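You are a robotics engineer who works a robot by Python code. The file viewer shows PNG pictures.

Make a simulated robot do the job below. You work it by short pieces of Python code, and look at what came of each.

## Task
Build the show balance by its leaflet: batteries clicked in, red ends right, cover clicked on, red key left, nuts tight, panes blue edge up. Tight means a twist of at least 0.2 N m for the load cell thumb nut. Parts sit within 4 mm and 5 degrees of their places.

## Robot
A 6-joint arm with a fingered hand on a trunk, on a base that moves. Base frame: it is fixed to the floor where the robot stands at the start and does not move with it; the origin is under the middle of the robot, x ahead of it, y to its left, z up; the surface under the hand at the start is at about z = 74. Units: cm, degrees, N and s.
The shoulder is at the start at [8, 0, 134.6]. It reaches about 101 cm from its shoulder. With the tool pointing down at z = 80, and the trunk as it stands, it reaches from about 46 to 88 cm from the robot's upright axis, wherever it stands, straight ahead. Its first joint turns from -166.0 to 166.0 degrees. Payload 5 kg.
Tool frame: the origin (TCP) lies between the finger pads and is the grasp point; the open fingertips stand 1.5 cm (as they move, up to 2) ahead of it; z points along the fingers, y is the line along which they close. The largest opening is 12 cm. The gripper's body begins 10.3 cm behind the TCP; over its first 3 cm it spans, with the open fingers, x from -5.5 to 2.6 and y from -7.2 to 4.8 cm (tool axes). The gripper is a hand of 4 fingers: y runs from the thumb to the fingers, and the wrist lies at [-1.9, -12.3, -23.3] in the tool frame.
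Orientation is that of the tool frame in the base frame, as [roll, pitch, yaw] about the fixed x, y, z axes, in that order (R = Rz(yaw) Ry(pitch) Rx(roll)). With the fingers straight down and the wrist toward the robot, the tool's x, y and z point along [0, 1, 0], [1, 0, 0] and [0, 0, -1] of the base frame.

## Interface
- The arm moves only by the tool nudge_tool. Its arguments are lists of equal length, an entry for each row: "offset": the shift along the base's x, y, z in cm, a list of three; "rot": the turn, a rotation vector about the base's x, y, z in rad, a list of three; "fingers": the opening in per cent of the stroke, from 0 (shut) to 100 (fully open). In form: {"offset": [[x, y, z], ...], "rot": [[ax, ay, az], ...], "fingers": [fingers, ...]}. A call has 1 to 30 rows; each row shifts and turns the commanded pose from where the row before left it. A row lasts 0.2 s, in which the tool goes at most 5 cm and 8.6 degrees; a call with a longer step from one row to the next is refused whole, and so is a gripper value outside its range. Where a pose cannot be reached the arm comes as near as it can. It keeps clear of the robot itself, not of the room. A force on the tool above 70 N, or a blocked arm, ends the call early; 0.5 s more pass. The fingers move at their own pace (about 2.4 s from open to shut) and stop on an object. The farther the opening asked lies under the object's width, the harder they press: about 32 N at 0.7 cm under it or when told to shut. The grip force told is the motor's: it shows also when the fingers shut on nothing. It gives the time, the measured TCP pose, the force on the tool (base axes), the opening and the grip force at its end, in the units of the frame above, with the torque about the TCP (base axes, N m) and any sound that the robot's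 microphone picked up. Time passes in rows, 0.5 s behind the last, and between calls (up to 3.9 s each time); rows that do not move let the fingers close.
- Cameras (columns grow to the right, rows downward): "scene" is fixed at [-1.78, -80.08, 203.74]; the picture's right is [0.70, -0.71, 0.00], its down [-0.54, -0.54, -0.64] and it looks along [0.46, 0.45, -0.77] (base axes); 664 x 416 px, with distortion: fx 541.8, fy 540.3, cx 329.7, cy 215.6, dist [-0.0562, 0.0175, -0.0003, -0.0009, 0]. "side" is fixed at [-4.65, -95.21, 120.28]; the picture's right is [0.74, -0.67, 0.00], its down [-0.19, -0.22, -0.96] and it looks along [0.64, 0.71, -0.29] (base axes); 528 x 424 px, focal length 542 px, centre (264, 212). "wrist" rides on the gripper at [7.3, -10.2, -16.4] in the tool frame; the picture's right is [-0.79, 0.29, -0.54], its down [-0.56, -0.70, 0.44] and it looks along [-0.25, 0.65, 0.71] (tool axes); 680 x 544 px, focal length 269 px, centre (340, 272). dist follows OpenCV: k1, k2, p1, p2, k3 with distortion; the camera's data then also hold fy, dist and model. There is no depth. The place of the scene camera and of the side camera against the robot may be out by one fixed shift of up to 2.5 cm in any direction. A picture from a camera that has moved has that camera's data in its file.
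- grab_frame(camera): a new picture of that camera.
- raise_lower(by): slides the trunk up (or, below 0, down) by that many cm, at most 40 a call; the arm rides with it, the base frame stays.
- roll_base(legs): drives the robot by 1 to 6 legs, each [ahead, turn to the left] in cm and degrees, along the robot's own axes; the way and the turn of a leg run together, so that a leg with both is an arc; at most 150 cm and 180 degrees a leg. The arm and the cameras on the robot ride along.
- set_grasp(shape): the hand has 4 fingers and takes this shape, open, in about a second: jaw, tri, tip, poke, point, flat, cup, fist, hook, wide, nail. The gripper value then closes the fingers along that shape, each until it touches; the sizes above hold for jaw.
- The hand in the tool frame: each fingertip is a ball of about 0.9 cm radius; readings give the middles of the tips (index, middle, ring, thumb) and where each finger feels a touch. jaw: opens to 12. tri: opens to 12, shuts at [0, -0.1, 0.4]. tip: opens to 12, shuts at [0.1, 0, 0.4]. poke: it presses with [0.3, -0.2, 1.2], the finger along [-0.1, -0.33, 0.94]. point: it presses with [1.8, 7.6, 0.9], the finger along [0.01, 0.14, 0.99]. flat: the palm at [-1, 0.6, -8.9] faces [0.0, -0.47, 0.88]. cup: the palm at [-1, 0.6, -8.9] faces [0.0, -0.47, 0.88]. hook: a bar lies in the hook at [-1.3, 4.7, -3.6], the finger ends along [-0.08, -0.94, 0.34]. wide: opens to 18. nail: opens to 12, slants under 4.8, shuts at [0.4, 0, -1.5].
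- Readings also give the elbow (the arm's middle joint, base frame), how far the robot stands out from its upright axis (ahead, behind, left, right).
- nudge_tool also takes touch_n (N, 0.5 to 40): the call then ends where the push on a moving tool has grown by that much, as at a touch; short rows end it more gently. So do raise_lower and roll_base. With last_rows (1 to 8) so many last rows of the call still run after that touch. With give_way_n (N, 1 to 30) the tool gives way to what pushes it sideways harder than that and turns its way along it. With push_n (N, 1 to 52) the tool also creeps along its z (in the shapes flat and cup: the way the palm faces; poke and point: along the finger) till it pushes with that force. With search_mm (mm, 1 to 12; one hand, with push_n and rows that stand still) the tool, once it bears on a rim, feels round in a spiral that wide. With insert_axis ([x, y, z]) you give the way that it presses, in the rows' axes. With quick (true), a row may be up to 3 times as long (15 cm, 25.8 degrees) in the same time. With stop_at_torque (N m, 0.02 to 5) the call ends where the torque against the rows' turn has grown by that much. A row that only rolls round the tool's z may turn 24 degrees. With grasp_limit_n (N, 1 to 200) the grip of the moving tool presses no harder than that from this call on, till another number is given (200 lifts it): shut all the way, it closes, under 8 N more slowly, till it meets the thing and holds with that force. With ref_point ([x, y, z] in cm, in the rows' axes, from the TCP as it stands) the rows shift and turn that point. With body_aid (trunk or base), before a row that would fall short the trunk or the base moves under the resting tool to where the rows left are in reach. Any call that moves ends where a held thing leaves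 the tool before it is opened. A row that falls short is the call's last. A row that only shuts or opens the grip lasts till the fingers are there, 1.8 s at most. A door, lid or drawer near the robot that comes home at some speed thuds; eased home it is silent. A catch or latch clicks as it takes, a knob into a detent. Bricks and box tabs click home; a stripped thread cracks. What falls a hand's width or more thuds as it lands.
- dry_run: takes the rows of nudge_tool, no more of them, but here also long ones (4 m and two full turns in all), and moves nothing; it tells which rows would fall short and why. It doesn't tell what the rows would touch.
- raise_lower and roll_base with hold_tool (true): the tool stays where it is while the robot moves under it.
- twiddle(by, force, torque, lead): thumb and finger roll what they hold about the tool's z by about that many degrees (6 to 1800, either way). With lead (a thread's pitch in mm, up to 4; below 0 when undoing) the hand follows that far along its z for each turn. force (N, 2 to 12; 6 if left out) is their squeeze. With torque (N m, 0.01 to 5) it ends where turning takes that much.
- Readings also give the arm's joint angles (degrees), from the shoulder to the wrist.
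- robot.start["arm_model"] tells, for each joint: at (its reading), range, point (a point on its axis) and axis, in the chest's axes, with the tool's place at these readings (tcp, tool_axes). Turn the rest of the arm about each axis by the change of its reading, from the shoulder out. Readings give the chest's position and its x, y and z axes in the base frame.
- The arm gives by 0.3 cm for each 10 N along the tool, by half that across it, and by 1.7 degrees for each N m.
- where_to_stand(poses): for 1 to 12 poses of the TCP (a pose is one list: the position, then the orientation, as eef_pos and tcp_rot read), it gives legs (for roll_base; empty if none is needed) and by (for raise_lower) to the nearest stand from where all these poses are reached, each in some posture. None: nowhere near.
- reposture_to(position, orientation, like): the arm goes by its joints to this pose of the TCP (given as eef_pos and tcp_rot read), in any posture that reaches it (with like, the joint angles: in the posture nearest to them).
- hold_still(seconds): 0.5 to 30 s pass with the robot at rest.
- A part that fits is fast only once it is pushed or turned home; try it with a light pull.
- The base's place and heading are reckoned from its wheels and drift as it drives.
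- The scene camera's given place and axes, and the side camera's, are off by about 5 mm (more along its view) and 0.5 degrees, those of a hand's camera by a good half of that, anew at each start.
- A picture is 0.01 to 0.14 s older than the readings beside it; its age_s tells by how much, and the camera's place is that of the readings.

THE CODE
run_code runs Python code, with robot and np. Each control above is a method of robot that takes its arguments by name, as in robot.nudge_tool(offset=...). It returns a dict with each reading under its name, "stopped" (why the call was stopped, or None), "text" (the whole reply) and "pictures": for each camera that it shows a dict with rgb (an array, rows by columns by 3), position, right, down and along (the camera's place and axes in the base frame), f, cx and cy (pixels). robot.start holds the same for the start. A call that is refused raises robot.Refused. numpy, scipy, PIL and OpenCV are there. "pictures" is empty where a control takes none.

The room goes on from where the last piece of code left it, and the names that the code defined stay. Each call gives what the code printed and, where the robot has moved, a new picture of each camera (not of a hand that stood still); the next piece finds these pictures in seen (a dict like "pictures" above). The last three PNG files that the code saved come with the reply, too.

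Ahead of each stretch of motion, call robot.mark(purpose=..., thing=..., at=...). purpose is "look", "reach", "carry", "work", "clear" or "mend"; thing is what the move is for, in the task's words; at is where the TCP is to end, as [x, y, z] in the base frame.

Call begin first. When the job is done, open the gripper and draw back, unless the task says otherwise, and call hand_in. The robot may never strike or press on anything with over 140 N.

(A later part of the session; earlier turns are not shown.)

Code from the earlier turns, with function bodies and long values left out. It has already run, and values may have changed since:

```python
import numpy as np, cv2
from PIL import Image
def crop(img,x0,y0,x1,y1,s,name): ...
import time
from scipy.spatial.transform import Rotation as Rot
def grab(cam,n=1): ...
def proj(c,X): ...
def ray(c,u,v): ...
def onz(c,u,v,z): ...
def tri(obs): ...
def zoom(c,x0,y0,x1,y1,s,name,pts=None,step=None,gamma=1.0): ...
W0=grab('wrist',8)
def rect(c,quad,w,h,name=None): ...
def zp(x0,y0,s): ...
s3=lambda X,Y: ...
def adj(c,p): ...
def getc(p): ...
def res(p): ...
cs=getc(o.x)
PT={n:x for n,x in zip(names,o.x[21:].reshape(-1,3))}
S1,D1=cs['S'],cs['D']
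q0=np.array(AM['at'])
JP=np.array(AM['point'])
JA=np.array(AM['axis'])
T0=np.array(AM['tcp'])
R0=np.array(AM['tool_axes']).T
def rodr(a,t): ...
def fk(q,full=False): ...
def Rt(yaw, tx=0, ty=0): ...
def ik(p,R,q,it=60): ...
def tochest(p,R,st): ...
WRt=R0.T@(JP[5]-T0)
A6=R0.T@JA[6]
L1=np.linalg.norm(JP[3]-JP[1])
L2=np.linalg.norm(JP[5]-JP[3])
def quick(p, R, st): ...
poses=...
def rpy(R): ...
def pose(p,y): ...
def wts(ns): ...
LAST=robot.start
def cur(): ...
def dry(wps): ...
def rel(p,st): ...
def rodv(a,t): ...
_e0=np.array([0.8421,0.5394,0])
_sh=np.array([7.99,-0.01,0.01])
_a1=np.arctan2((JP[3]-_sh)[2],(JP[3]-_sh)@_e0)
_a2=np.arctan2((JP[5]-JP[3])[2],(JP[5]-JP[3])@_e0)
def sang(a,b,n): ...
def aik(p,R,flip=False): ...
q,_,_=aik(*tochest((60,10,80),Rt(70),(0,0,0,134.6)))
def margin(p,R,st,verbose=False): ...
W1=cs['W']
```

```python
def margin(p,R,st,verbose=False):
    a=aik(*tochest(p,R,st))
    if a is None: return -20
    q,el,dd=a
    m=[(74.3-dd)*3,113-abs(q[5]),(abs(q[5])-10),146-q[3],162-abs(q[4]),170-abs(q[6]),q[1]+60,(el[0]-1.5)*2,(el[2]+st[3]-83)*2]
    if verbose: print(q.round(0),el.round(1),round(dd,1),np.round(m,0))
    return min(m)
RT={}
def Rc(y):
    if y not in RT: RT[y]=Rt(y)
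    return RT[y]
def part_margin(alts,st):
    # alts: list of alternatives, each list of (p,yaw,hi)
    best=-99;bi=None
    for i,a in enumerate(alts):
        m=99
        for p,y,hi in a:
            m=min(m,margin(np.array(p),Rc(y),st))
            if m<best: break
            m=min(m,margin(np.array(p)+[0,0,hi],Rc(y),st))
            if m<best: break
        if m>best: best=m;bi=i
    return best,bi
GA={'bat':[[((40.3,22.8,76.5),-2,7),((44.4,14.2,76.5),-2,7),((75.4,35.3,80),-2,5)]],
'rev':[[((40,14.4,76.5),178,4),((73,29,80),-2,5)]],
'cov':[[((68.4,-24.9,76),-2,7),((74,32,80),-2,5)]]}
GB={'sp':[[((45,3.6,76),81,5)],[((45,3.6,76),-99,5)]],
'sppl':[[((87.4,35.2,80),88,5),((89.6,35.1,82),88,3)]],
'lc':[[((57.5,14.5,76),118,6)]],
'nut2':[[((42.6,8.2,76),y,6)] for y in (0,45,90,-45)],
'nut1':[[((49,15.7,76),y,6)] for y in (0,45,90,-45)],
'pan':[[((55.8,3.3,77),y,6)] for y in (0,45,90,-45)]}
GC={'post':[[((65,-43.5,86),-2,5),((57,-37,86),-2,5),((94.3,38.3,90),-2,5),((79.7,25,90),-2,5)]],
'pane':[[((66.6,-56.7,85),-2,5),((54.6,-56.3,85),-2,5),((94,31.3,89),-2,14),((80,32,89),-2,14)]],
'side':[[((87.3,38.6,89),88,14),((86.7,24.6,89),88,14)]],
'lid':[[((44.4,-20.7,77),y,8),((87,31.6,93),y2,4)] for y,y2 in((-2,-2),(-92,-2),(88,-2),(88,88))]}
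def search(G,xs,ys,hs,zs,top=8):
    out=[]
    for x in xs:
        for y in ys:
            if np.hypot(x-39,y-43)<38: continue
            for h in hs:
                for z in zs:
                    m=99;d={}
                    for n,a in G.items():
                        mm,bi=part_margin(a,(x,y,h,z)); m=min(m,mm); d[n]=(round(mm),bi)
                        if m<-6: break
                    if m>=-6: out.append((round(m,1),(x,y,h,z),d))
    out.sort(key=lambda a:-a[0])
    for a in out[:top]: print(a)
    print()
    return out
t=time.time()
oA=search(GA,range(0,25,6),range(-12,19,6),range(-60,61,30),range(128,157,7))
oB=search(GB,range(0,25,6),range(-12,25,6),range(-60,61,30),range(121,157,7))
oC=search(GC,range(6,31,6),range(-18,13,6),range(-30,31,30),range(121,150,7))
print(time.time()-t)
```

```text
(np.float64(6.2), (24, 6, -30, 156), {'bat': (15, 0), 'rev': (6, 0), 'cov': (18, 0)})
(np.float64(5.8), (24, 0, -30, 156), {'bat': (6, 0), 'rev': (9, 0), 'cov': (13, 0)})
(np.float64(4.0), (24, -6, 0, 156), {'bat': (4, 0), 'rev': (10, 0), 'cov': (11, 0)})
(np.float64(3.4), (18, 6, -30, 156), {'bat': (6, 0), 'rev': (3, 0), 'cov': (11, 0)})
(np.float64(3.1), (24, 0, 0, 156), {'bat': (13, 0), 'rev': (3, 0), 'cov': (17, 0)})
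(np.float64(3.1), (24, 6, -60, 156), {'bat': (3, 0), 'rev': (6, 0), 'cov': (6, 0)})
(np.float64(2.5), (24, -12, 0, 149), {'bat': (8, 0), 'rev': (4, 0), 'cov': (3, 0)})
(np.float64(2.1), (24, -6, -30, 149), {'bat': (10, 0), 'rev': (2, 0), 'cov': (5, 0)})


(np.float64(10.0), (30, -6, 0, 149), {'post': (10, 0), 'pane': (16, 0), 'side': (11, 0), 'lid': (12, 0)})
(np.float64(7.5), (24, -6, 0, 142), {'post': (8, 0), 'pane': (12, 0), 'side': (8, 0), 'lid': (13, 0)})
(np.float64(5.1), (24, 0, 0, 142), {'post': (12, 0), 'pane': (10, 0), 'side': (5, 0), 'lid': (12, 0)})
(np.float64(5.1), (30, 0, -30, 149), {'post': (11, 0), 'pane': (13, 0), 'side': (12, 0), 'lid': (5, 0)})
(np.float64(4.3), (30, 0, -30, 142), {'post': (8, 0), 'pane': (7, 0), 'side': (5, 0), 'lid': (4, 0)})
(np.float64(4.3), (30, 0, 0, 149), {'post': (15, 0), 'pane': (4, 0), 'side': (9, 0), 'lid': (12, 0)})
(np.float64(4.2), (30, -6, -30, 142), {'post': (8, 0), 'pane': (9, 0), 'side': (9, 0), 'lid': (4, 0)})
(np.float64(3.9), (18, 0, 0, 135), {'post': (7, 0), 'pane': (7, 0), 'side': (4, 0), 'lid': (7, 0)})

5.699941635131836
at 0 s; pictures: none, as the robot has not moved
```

```python
PP={'b2':((40.3,22.8,76.5),[-2],7),'b3':((44.4,14.2,76.5),[-2],7),'b4':((40,14.4,76.5),[178],4),'bpl':((75.4,35.3,80),[-2],5),'cov':((68.4,-24.9,76),[-2],7),
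'sp':((45,3.6,76),[81,-99,-9],5),'sppl':((87.4,35.2,80),[88,-92,-2],5),'lc':((57.5,14.5,76),[118,28,-62],6),'nut2':((42.6,8.2,76),[0,45,90,135,-45,-90,180],6),'nut1':((49,15.7,76),[0,45,90],6),'nutF':((89.6,35.1,81),[0,45,90],4),'pan':((55.8,3.3,77),[0,45],6),
'post':((65,-43.5,86),[-2],5),'postFL':((94.3,38.3,90),[-2],5),'pane4':((66.6,-56.7,85),[-2],5),'paneN':((80,32,89),[-2],14),'paneL':((87.3,38.6,89),[88],14),'paneR':((86.7,24.6,89),[88],14),'lid':((44.4,-20.7,77),[-2,-92,88],8),'lidpl':((87,31.6,93),[-2],4)}
def table(st):
    print('STAND',st)
    for n,(p,ys,hi) in PP.items():
        s=''
        for y in ys:
            ok=[z for z in range(112,157,2) if min(margin(np.array(p),Rc(y),(*st,z)),margin(np.array(p)+[0,0,hi],Rc(y),(*st,z)))>=0]
            s+=f' y{y}:'+(f'{ok[0]}-{ok[-1]}'+('*' if len(ok)!=(ok[-1]-ok[0])//2+1 else '') if ok else '--')
        print('  ',n,s,end=' |')
    print()
for st in [(0,0,0),(12,0,0),(18,0,0),(24,0,0),(18,0,-30),(24,0,-30),(18,6,-30),(18,8,-45),(20,-8,0),(20,-8,-20)]: table(st)
```

```text
STAND (0, 0, 0)
   b2  y-2:124-156 |   b3  y-2:124-156 |   b4  y178:154-156 |   bpl  y-2:112-138 |   cov  y-2:116-148 |   sp  y81:134-156 y-99:146-156 y-9:124-126 |   sppl  y88:-- y-92:-- y-2:-- |   lc  y118:138-146 y28:124-156 y-62:132-154 |   nut2  y0:-- y45:124-156* y90:136-156 y135:150-156 y-45:130-156 y-90:148-156 y180:156-156 |   nut1  y0:124-156 y45:124-156 y90:130-156 |   nutF  y0:-- y45:-- y90:-- |   pan  y0:124-156 y45:124-156 |   post  y-2:112-148 |   postFL  y-2:-- |   pane4  y-2:-- |   paneN  y-2:112-144 |   paneL  y88:-- |   paneR  y88:-- |   lid  y-2:124-156 y-92:132-156 y88:150-154 |   lidpl  y-2:112-128 |
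STAND (12, 0, 0)
   b2  y-2:128-156 |   b3  y-2:-- |   b4  y178:156-156 |   bpl  y-2:114-152 |   cov  y-2:122-156 |   sp  y81:152-156 y-99:150-156 y-9:-- |   sppl  y88:112-118 y-92:-- y-2:112-140 |   lc  y118:142-156 y28:124-156 y-62:138-156 |   nut2  y0:-- y45:-- y90:-- y135:152-156 y-45:-- y-90:152-156 y180:-- |   nut1  y0:-- y45:-- y90:132-156 |   nutF  y0:112-136 y45:112-136 y90:-- |   pan  y0:-- y45:126-156 |   post  y-2:118-156 |   postFL  y-2:112-130 |   pane4  y-2:112-138 |   paneN  y-2:124-156 |   paneL  y88:118-120 |   paneR  y88:118-138 |   lid  y-2:128-156 y-92:-- y88:156-156 |   lidpl  y-2:112-156 |
STAND (18, 0, 0)
   b2  y-2:132-156 |   b3  y-2:-- |   b4  y178:154-156 |   bpl  y-2:118-156 |   cov  y-2:124-156 |   sp  y81:-- y-99:152-156 y-9:-- |   sppl  y88:112-134 y-92:-- y-2:112-146 |   lc  y118:144-156 y28:-- y-62:142-156 |   nut2  y0:-- y45:-- y90:-- y135:154-156 y-45:150-156 y-90:154-156 y180:-- |   nut1  y0:-- y45:-- y90:-- |   nutF  y0:112-146 y45:112-144 y90:112-130 |   pan  y0:-- y45:-- |   post  y-2:122-156 |   postFL  y-2:112-144 |   pane4  y-2:112-144 |   paneN  y-2:130-156 |   paneL  y88:112-142 |   paneR  y88:132-150 |   lid  y-2:130-156 y-92:-- y88:-- |   lidpl  y-2:116-156 |
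STAND (24, 0, 0)
   b2  y-2:140-156 |   b3  y-2:134-156 |   b4  y178:152-156 |   bpl  y-2:120-156 |   cov  y-2:124-156 |   sp  y81:-- y-99:-- y-9:136-156 |   sppl  y88:112-144 y-92:-- y-2:114-152 |   lc  y118:142-156 y28:-- y-62:146-156 |   nut2  y0:136-156 y45:-- y90:-- y135:-- y-45:148-156 y-90:156-156 y180:-- |   nut1  y0:132-156 y45:-- y90:-- |   nutF  y0:112-152 y45:112-152 y90:112-142 |   pan  y0:-- y45:-- |   post  y-2:128-156 |   postFL  y-2:112-154 |   pane4  y-2:114-148 |   paneN  y-2:136-156 |   paneL  y88:124-152 |   paneR  y88:138-156 |   lid  y-2:136-156 y-92:-- y88:-- |   lidpl  y-2:124-156 |
STAND (18, 0, -30)
   b2  y-2:134-156 |   b3  y-2:132-156 |   b4  y178:152-156 |   bpl  y-2:116-154 |   cov  y-2:124-156 |   sp  y81:-- y-99:154-156 y-9:134-156 |   sppl  y88:112-128 y-92:-- y-2:112-142 |   lc  y118:140-156 y28:124-156 y-62:142-156 |   nut2  y0:134-156 y45:-- y90:-- y135:148-156 y-45:142-156 y-90:156-156 y180:-- |   nut1  y0:128-156 y45:156-156 y90:128-156 |   nutF  y0:112-140 y45:112-140 y90:112-122 |   pan  y0:-- y45:-- |   post  y-2:124-156 |   postFL  y-2:112-136 |   pane4  y-2:112-148 |   paneN  y-2:128-156 |   paneL  y88:112-134 |   paneR  y88:126-146 |   lid  y-2:-- y-92:-- y88:-- |   lidpl  y-2:112-156 |
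STAND (24, 0, -30)
   b2  y-2:138-156 |   b3  y-2:132-156 |   b4  y178:150-156 |   bpl  y-2:118-156 |   cov  y-2:124-156 |   sp  y81:-- y-99:156-156 y-9:134-156 |   sppl  y88:112-140 y-92:-- y-2:112-148 |   lc  y118:140-156 y28:128-156 y-62:146-156 |   nut2  y0:134-156 y45:-- y90:-- y135:-- y-45:148-156 y-90:-- y180:156-156 |   nut1  y0:130-156 y45:132-156 y90:-- |   nutF  y0:112-148 y45:112-148 y90:112-136 |   pan  y0:-- y45:-- |   post  y-2:128-156 |   postFL  y-2:112-148 |   pane4  y-2:118-152 |   paneN  y-2:132-156 |   paneL  y88:114-146 |   paneR  y88:134-156 |   lid  y-2:-- y-92:-- y88:-- |   lidpl  y-2:120-156 |
STAND (18, 6, -30)
   b2  y-2:132-156 |   b3  y-2:134-156 |   b4  y178:154-156 |   bpl  y-2:118-156 |   cov  y-2:124-156 |   sp  y81:-- y-99:150-156 y-9:-- |   sppl  y88:112-134 y-92:-- y-2:112-148 |   lc  y118:144-156 y28:126-126 y-62:140-156 |   nut2  y0:-- y45:-- y90:-- y135:152-156 y-45:136-156 y-90:152-156 y180:-- |   nut1  y0:132-156 y45:-- y90:132-156* |   nutF  y0:112-146 y45:112-144 y90:112-128 |   pan  y0:-- y45:126-126 |   post  y-2:120-156 |   postFL  y-2:112-144 |   pane4  y-2:112-140 |   paneN  y-2:130-156 |   paneL  y88:112-140 |   paneR  y88:132-148 |   lid  y-2:130-156* y-92:-- y88:-- |   lidpl  y-2:116-156 |
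STAND (18, 8, -45)
   b2  y-2:130-156 |   b3  y-2:134-156 |   b4  y178:156-156 |   bpl  y-2:118-156 |   cov  y-2:122-156 |   sp  y81:-- y-99:150-156 y-9:-- |   sppl  y88:112-132 y-92:-- y-2:112-146 |   lc  y118:144-156 y28:124-156 y-62:140-156 |   nut2  y0:146-156 y45:-- y90:-- y135:154-156 y-45:134-156 y-90:152-156 y180:-- |   nut1  y0:130-156 y45:-- y90:132-156 |   nutF  y0:112-144 y45:112-142 y90:112-126 |   pan  y0:-- y45:126-156* |   post  y-2:120-156 |   postFL  y-2:112-142 |   pane4  y-2:112-138 |   paneN  y-2:128-156 |   paneL  y88:112-138 |   paneR  y88:130-146 |   lid  y-2:130-132 y-92:-- y88:-- |   lidpl  y-2:114-156 |
STAND (20, -8, 0)
   b2  y-2:136-156 |   b3  y-2:130-156 |   b4  y178:150-156 |   bpl  y-2:114-152 |   cov  y-2:124-156 |   sp  y81:-- y-99:156-156 y-9:-- |   sppl  y88:112-132 y-92:-- y-2:112-142 |   lc  y118:138-156 y28:124-156* y-62:146-156 |   nut2  y0:132-156 y45:-- y90:-- y135:156-156 y-45:148-156 y-90:-- y180:156-156 |   nut1  y0:126-156 y45:-- y90:126-156* |   nutF  y0:112-140 y45:112-142 y90:112-126 |   pan  y0:-- y45:-- |   post  y-2:128-156 |   postFL  y-2:112-136 |   pane4  y-2:118-156 |   paneN  y-2:128-156 |   paneL  y88:112-136 |   paneR  y88:126-150 |   lid  y-2:136-156 y-92:-- y88:-- |   lidpl  y-2:112-156 |
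STAND (20, -8, -20)
   b2  y-2:136-156 |   b3  y-2:132-156 |   b4  y178:150-156 |   bpl  y-2:112-150 |   cov  y-2:124-156 |   sp  y81:-- y-99:156-156 y-9:132-156 |   sppl  y88:112-128 y-92:-- y-2:112-138 |   lc  y118:136-156 y28:124-156 y-62:146-156 |   nut2  y0:130-156 y45:-- y90:-- y135:142-156 y-45:148-156 y-90:-- y180:154-156 |   nut1  y0:126-156 y45:126-156 y90:124-156 |   nutF  y0:112-136 y45:112-138 y90:112-120 |   pan  y0:-- y45:-- |   post  y-2:128-156 |   postFL  y-2:112-130 |   pane4  y-2:120-156 |   paneN  y-2:126-156 |   paneL  y88:112-132 |   paneR  y88:122-148 |   lid  y-2:-- y-92:-- y88:156-156 |   lidpl  y-2:112-156 |
at 0 s; pictures: none, as the robot has not moved
```

```python
from scipy.spatial.transform import Slerp
LOG=[]; VIEWS={}
CMD=[np.array(robot.start['eef_pos'],float),Rt(0)]; FING=[100.]
def brief(r):
    p,R=cur(); 
    yaw=np.degrees(np.arctan2(R[1,1],R[0,1]))
    print('t',r.get('time_s'),'pos',r['eef_pos'],'yaw %.1f'%yaw,'z',R[:,2].round(3),'F',r['force'],'M',r['moment'],'w',r['grip_width'],'g',r['grasp_force'],'stop',r['stopped'])
    known=('time_s','eef_pos','tcp_rot','force:','moment','grip_width','grasp_force','shape','fingertips','joint angles','elbow','trunk travel','robot x','stands out','chest')
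    for l in r['text'].split('\n'):
        if not l.startswith(known): print('   >>',l)
def upd(r,quiet=False):
    global LAST
    LAST=r; LOG.append({k:v for k,v in r.items() if k!='pictures'})
    if not quiet: brief(r)
    return r
def stand():
    x,y,h=LAST['robot x, y, heading']; c=LAST['chest position']; return (c[0],c[1],h,c[2])
def curve(wps,rad=3.0):
    # dense polyline with rounded corners; wps: (p,R,f)
    P=[np.array(w[0],float) for w in wps]; Rs=Rot.from_matrix([w[1] for w in wps]); F=[w[2] for w in wps]
    seg=[max(np.linalg.norm(P[i+1]-P[i]),np.degrees((Rs[i+1]*Rs[i].inv()).magnitude())*0.58,1e-3) for i in range(len(P)-1)]
    s=np.r_[0,np.cumsum(seg)]; n=max(int(s[-1]/0.05),20); u=np.linspace(0,s[-1],n)
    w=np.minimum(rad,np.minimum(u,s[-1]-u))
    k=np.linspace(-1,1,21); U=np.clip(u[:,None]+w[:,None]*k[None],0,s[-1])
    pos=np.stack([np.interp(U,s,[p[j] for p in P]).mean(1) for j in range(3)],1)
    return u,pos,Slerp(s,Rs)(u),np.interp(u,s,F)
def plan(wps,v=4.0,rad=3.0,vend=0.5,acc=1.2,vstart=0.0):
    u,pos,Rs,F=curve([(CMD[0],CMD[1],FING[0])]+[(w[0],w[1],w[2] if len(w)>2 and w[2] is not None else FING[0]) for w in wps],rad)
    ds=np.maximum(np.linalg.norm(np.diff(pos,axis=0),axis=1),np.degrees((Rs[1:]*Rs[:-1].inv()).magnitude())*0.58)+1e-7
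    s=np.r_[0,np.cumsum(ds)]; L=s[-1]
    vv=np.minimum(v,np.minimum(np.sqrt(max(vstart,0.5)**2+2*acc*s),np.sqrt(vend**2+2*acc*0.7*(L-s))))
    t=np.r_[0,np.cumsum(ds/((vv[1:]+vv[:-1])/2))]; n=max(int(np.ceil(t[-1])),1)
    ii=[min(np.searchsorted(t,t[-1]*(k+1)/n),len(t)-1) for k in range(n)]; ii[-1]=len(t)-1
    return [(pos[i],Rs[i].as_matrix(),float(F[i])) for i in ii]
def rows(pl):
    p,R=CMD; off=[];rot=[];f=[]
    for pp,RR,ff in pl:
        off.append([float(a) for a in pp-p]); rot.append([float(a) for a in Rot.from_matrix(RR@R.T).as_rotvec()]); f.append(float(np.clip(ff,0,100))); p,R=pp,RR
    return off,rot,f
def check(pl,st=None):
    st=st or stand(); ms=[margin(p,R,st) for p,R,f in pl]; print('rows',len(pl),'min margin %.1f at %d'%(min(ms),int(np.argmin(ms))),end='; ')
    o,r,f=rows(pl); t=robot.dry_run(offset=o[:30],rot=r[:30],fingers=f[:30])['text'].split('\n')[0]; print(t); return t.startswith('every')
def run(pl,**kw):
    for i in range(0,len(pl),30):
        part=pl[i:i+30]; o,r,f=rows(part)
        res=upd(robot.nudge_tool(offset=o,rot=r,fingers=f,**kw))
        FING[0]=f[-1]
        if res['stopped'] or any(k in kw for k in('push_n','give_way_n','search_mm')):
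            CMD[0],CMD[1]=cur()[0],(part[-1][1] if np.degrees(Rot.from_matrix(part[-1][1]@cur()[1].T).magnitude())<3 else cur()[1])
            if res['stopped']: return res
        else: CMD[0],CMD[1]=np.array(part[-1][0]),part[-1][1]
    return res
def go(wps,v=4.0,rad=3.0,vend=0.5,force=False,**kw):
    pl=plan(wps,v,rad,vend)
    if not check(pl) and not force: raise RuntimeError('not in reach')
    return run(pl,**kw)
def snap(name,n=4,others=False):
    c=grab('wrist',n); c['cx']-=0.5; c['cy']-=0.5; c['tcp']=cur(); c['read']=dict(LOG[-1]) if LOG else None; VIEWS[name]=c; return c
W0['tcp']=cur(); VIEWS['w0']=W0
robot.mark(purpose='reach',thing='first battery',at=[44.8,22.7,76.6])
r=upd(robot.set_grasp(shape='tip')); print(r['fingertips'])
r=go([((44.8,22.7,83),Rt(-2),24)]); print(r['text'])
V=snap('b1_hover')
zoom(V,180,170,480,420,4,'a.png')
```

```text
t 0.9 pos [54.63, 23.96, 99.96] yaw -0.0 z [-0.002  0.    -1.   ] F [-0.1, 0.2, -0.5] M [-0.02, -0.02, -0.04] w 11.6 g 0.1 stop None
[[-0.02, 6.36, 0.51], [-1.14, -0.41, -5.03], [-3.27, -0.77, -6.24], [-0.01, -7.01, 0.18]]
rows 9 min margin 3.0 at 0; every row is in reach
t 3.2 pos [44.87, 22.68, 82.95] yaw -1.9 z [ 0.003 -0.    -1.   ] F [1.4, -0.1, -1.1] M [0.02, 0.02, 0.03] w 2.83 g 0.0 stop None
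   >> joints allow a turn about the tool's z of: [40.0, -110.0]
time_s: 3.2
eef_pos: [44.87, 22.68, 82.95]
tcp_rot: [179.8, 0.0, 88.1]
force: [1.4, -0.1, -1.1]
moment: [0.02, 0.02, 0.03]
grip_width: 2.83
grasp_force: 0.0
shape: tip
fingertips: [[0.25, 1.88, 0.4], [-1.22, -0.56, -5.71], [-3.31, -0.81, -6.6], [0.12, -2.1, 0.33]]
joint angles: [-41.0, -4.9, 0.0, 122.8, -24.3, -88.8, 37.0]
elbow: [8.44, 0.21, 93.48]
joints allow a turn about the tool's z of: [40.0, -110.0]
trunk travel left (down, up): [-62.5, 21.5]
robot x, y, heading: [-0.17, 0.06, 0.0]
stands out: [50.0, 29.6, 33.8, 33.8]
chest position: [0.08, -0.06, 134.62]
chest axes: [[1.0, 0.0, -0.0001], [0.0, 1.0, -0.0001], [0.0001, 0.0001, 1.0]]
at 3 s; pictures: scene, wrist, side, a.png
```

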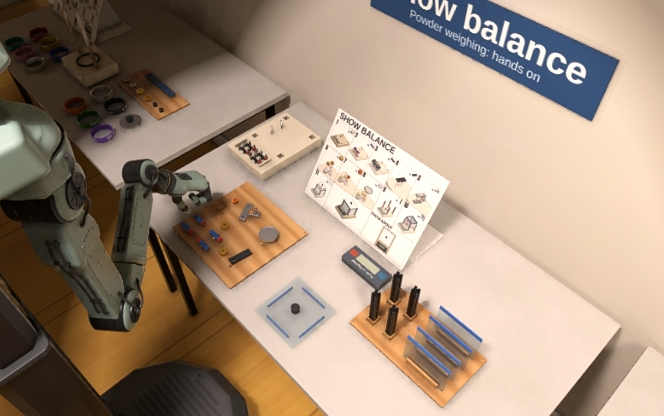

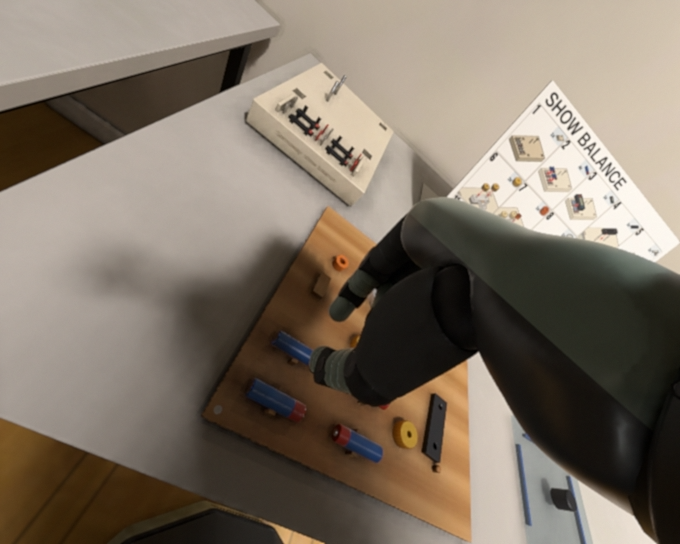

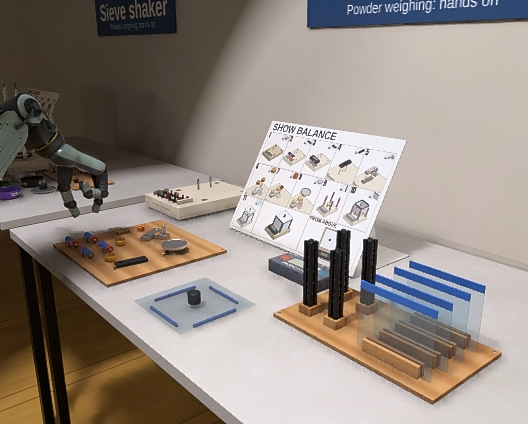

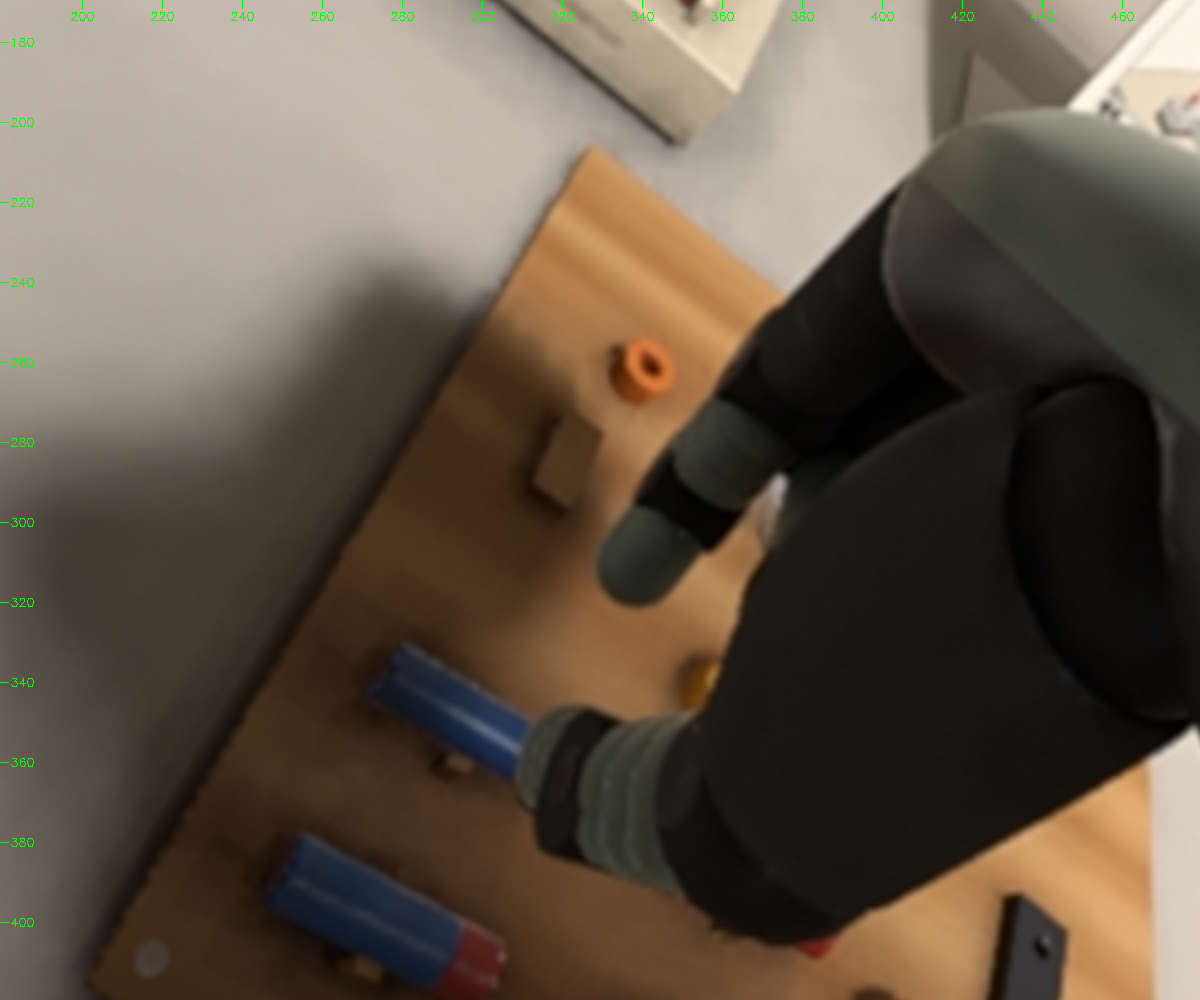

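```python
def tips(r=None):
    r=r or LAST; p=np.array(r['eef_pos']);R=Rot.from_euler('xyz',r['tcp_rot'],degrees=True).as_matrix()
    return p+np.array(r['fingertips'])@R.T
V=snap('b1_hover',8)
print(proj(V,tips()[[0,3]]), V['position'], V['right'],V['down'],V['along'])
zoom(V,240,55,400,215,7,'a.png',pts=proj(V,[PT[k] for k in('bFL','bFR','bNR','bNL','kFL','kFR','kNR','kNL','studN','studF','tFL')]))
zoom(V,195,310,345,440,8,'b.png',gamma=0.6,pts=proj(V,[PT['tNL'],tips()[0],tips()[3]]))
zoom(V,320,380,480,544,7,'c.png',gamma=0.7,pts=proj(V,[PT[k] for k in('nut2','spF','spN','tNR')]))
```

```text
[[340.17975357 308.27011221]
 [326.05882265 353.32948133]] [34.84 30.41 99.22] [ 0.2594 -0.7983  0.5436] [-0.7159 -0.5367 -0.4465] [ 0.6482 -0.2733 -0.7108]
at 3 s; pictures: a.png, b.png, c.png
```

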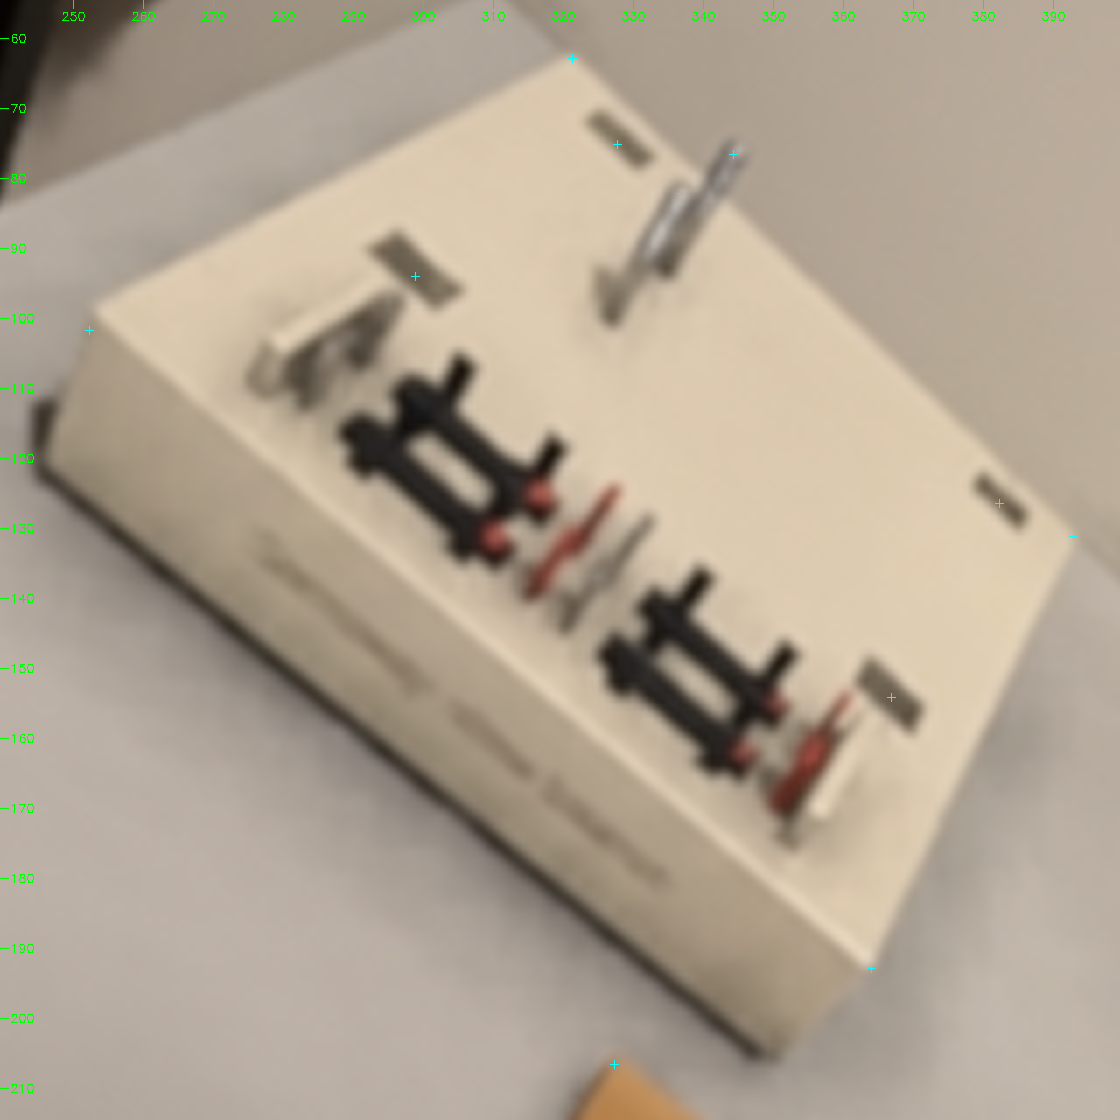

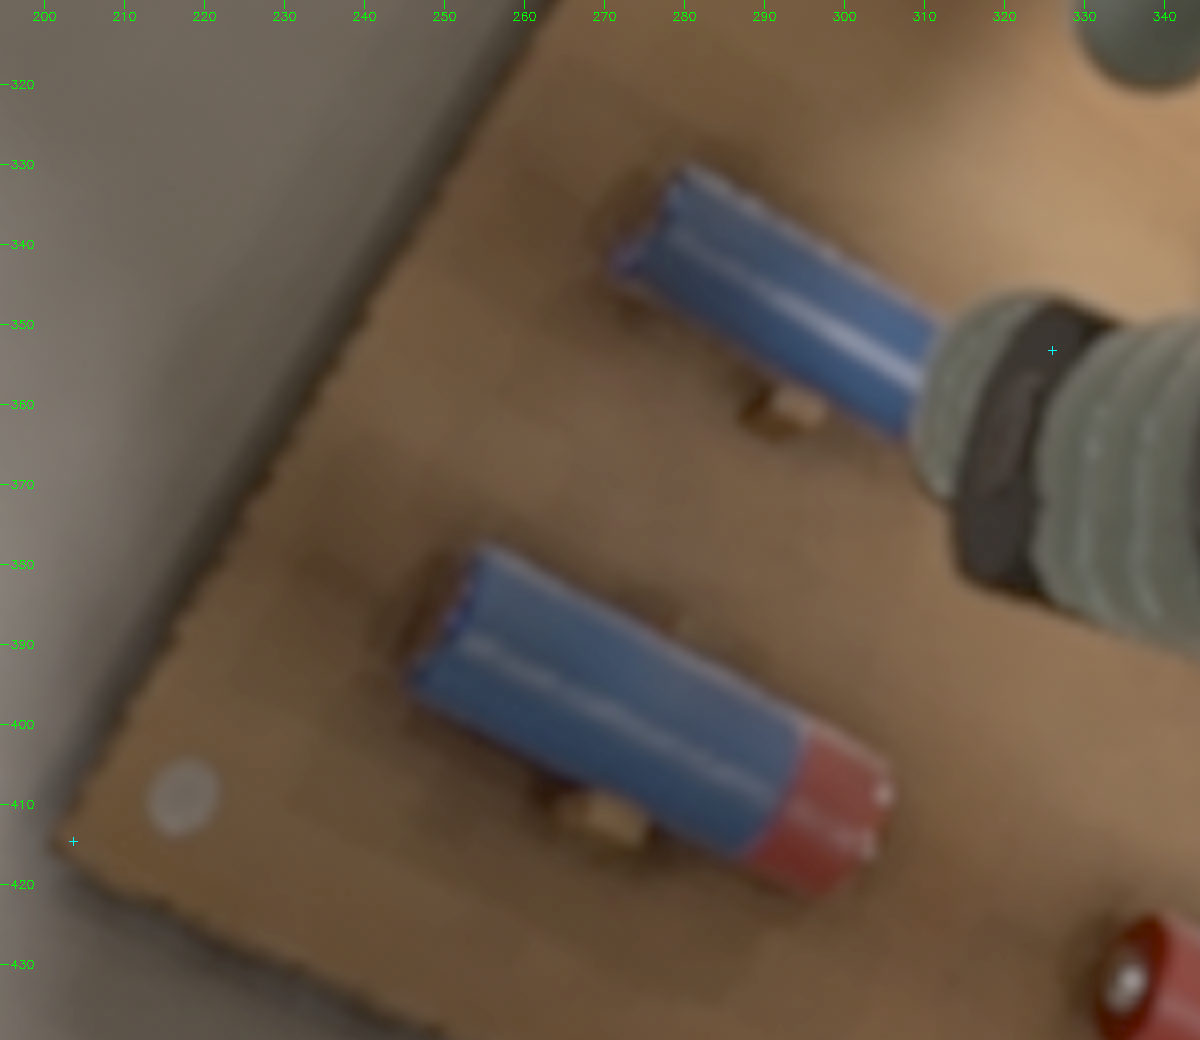

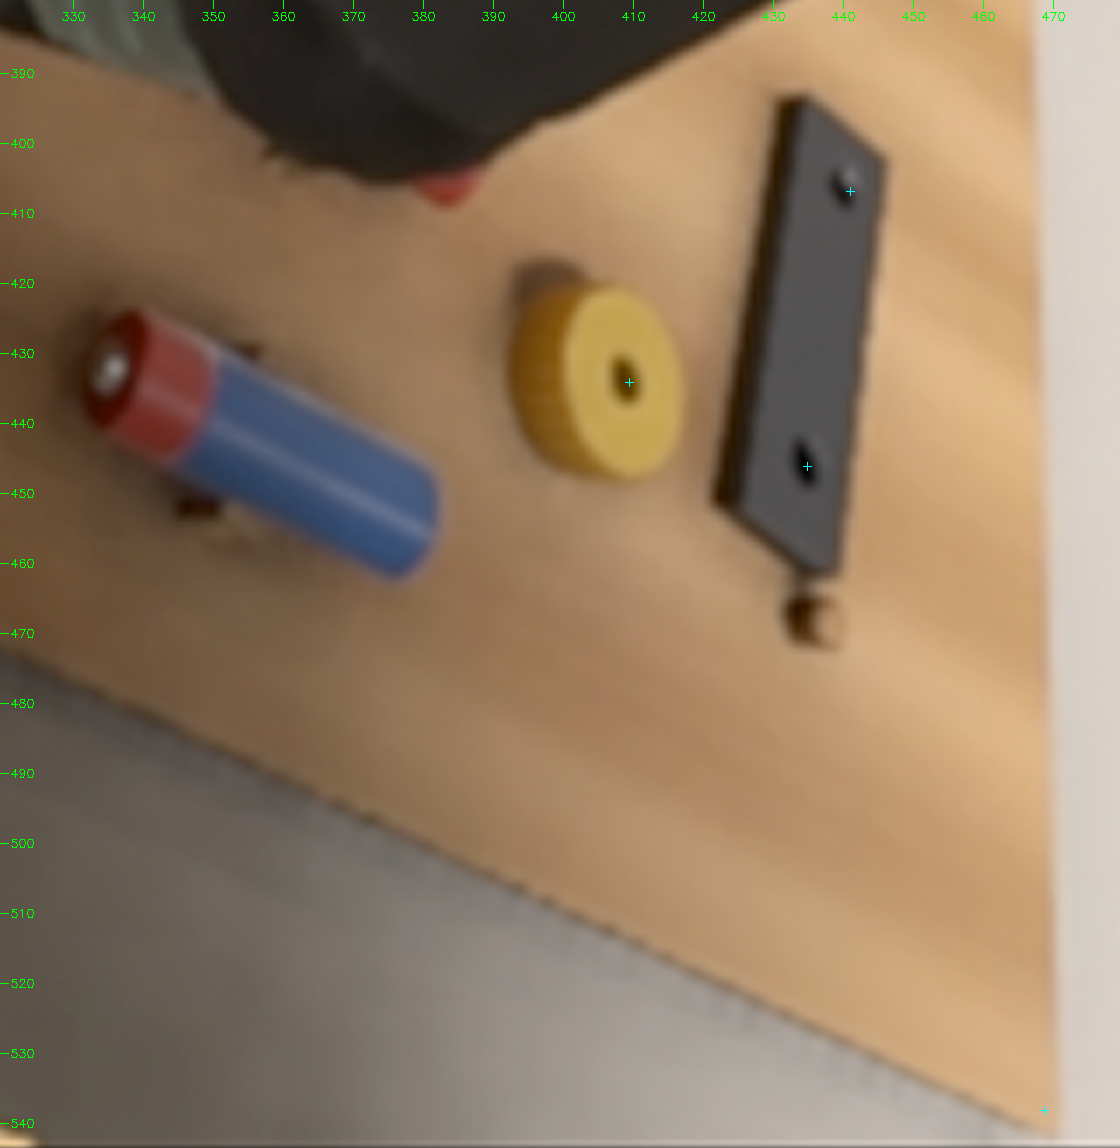

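```python
def fixed(cam,n=4):
    c=grab(cam,n); b=dict(S1 if cam=='scene' else D1); b['rgb']=c['rgb']; b['f32']=c['f32']; return b
def sphere_outline(c,X,r,n=40):
    v=np.array(X)-c['position']; v/=np.linalg.norm(v); a=np.cross(v,[0.3,0.2,1]);a/=np.linalg.norm(a);b=np.cross(v,a)
    t=np.linspace(0,2*np.pi,n); return np.array(X)+r*(np.cos(t)[:,None]*a+np.sin(t)[:,None]*b)
def zoom(c,x0,y0,x1,y1,s,name,pts=None,step=None,gamma=1.0,lines=None,gain=1.0):
    img=c.get('f32',c['rgb']) if isinstance(c,dict) else c
    x0,y0,x1,y1=int(x0),int(y0),int(x1),int(y1)
    M=np.array([[s,0,-x0*s+ (s-1)/2],[0,s,-y0*s+(s-1)/2]],float)
    im=cv2.warpAffine(img.astype(np.float32),M,(int((x1-x0)*s),int((y1-y0)*s)),flags=cv2.INTER_CUBIC)
    im=np.clip(255*np.clip(gain*im/255.,0,1)**gamma,0,255).astype(np.uint8)
    im=np.ascontiguousarray(im)
    step=step or (10 if (x1-x0)<=160 else 20 if (x1-x0)<=320 else 50)
    f=lambda u,v:(int(round((u-x0)*s+(s-1)/2)),int(round((v-y0)*s+(s-1)/2)))
    for u in range((x0//step+1)*step,x1,step):
        a=f(u,y0)[0]; cv2.line(im,(a,0),(a,8),(0,255,0),1); cv2.putText(im,str(u),(a-12,20),0,0.4,(0,255,0),1)
    for v in range((y0//step+1)*step,y1,step):
        a=f(x0,v)[1]; cv2.line(im,(0,a),(8,a),(0,255,0),1); cv2.putText(im,str(v),(10,a+4),0,0.4,(0,255,0),1)
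    if pts is not None:
        for u,v in pts: cv2.drawMarker(im,f(u,v),(0,255,255),cv2.MARKER_CROSS,9,1)
    if lines is not None:
        for L in lines:
            q=proj(c,L); cv2.polylines(im,[np.array([f(*a) for a in q],np.int32)],False,(0,255,0),1,cv2.LINE_AA)
    if name: Image.fromarray(im).save(name)
    return im
Sb=fixed('scene',6);Db=fixed('side',6)
T=tips()[[0,3]]
zoom(Db,50,175,125,260,13,'a.png',lines=[sphere_outline(Db,x,0.9) for x in T],gamma=0.7)
zoom(Sb,165,180,240,255,13,'b.png',lines=[sphere_outline(Sb,x,0.9) for x in T],gamma=0.7)
zoom(V,290,275,390,400,9,'c.png',lines=[sphere_outline(V,x,0.9) for x in T],gamma=0.6)
```

```text
at 3 s; pictures: a.png, b.png, c.png
```

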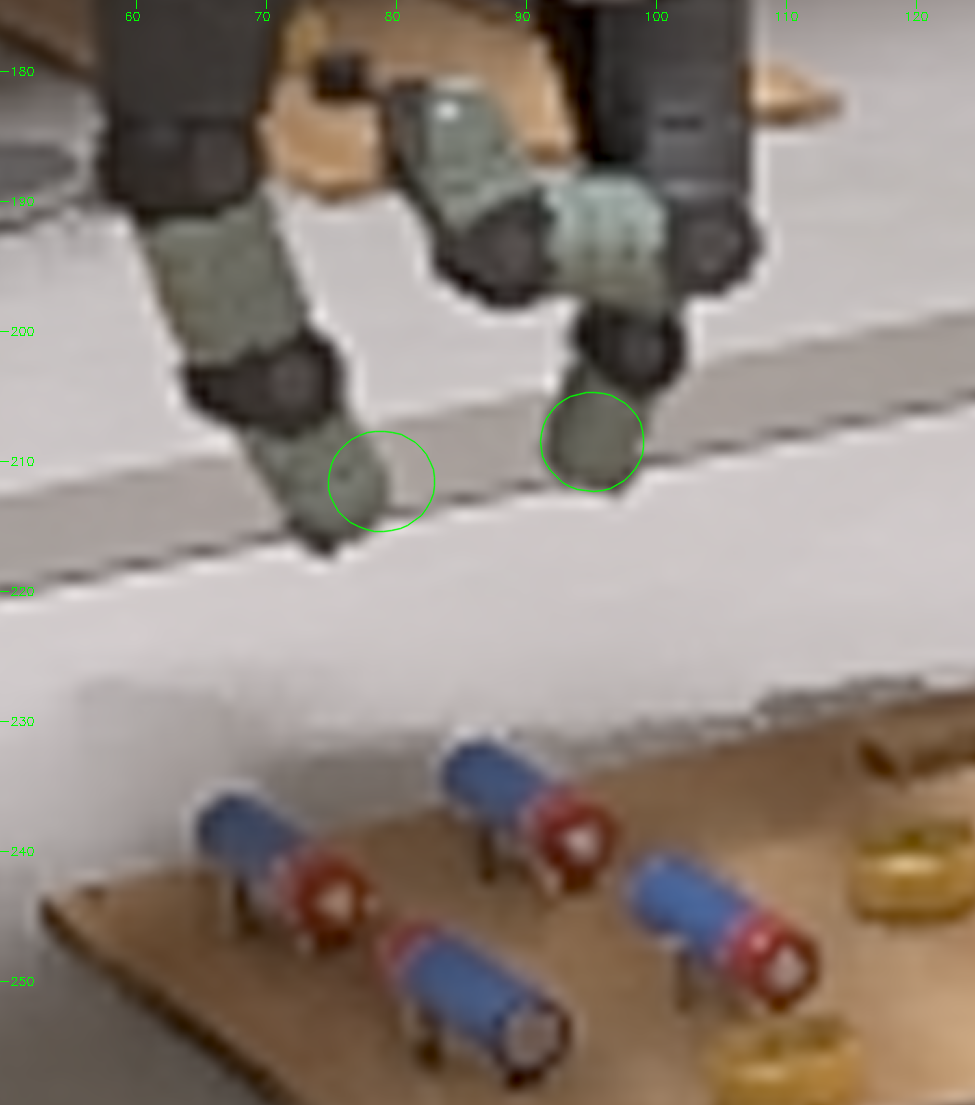

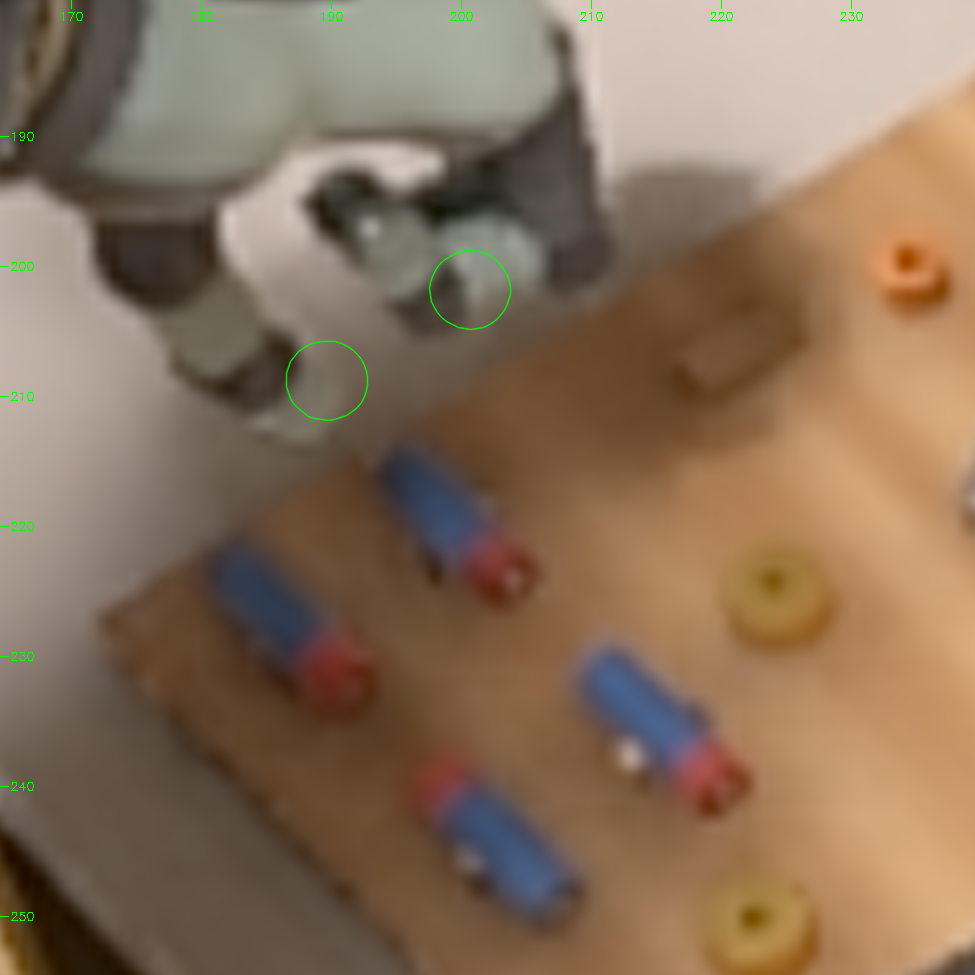

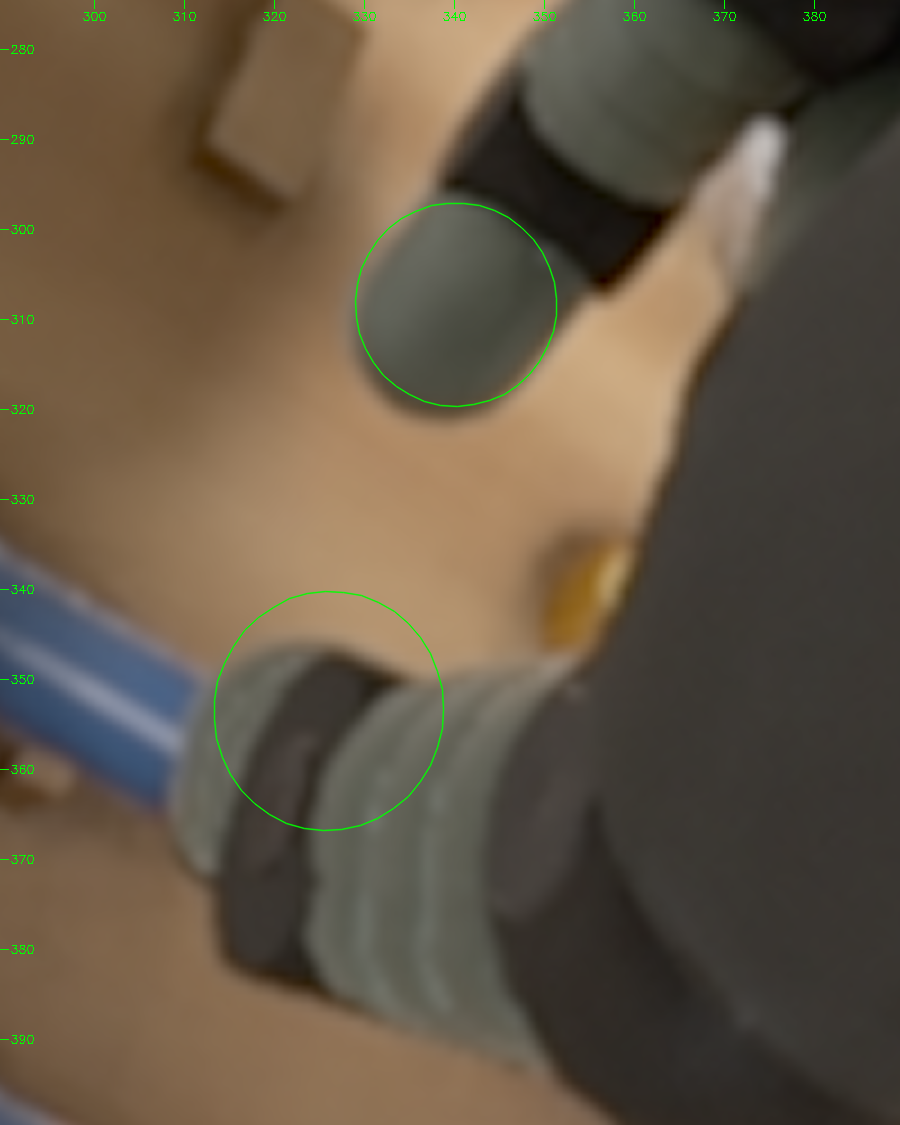

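```python
r=upd(robot.hold_still(seconds=0.5)); print(r['fingertips'], r['tcp_rot'])
V2=snap('b1_hover2',6)
print(V2['position'],np.abs(V2['f32']-V['f32']).mean())
T=tips()[[0,3]]
zoom(V2,290,275,390,400,9,'c.png',lines=[sphere_outline(V2,x,0.9) for x in T],gamma=0.6);
```

```text
t 3.7 pos [44.89, 22.68, 82.98] yaw -1.9 z [ 0.004  0.002 -1.   ] F [0.2, -0.2, -0.1] M [0.01, -0.02, -0.03] w 2.69 g 0.1 stop None
   >> mean force: [0.01, -0.32, 0.22]
[[0.17, 2.31, 0.52], [-1.14, -0.45, -5.54], [-3.27, -0.77, -6.51], [0.08, -2.37, 0.37]] [179.8, -0.1, 88.1]
[34.85 30.41 99.25] 5.349874
at 4 s; pictures: scene, wrist, side, c.png
```

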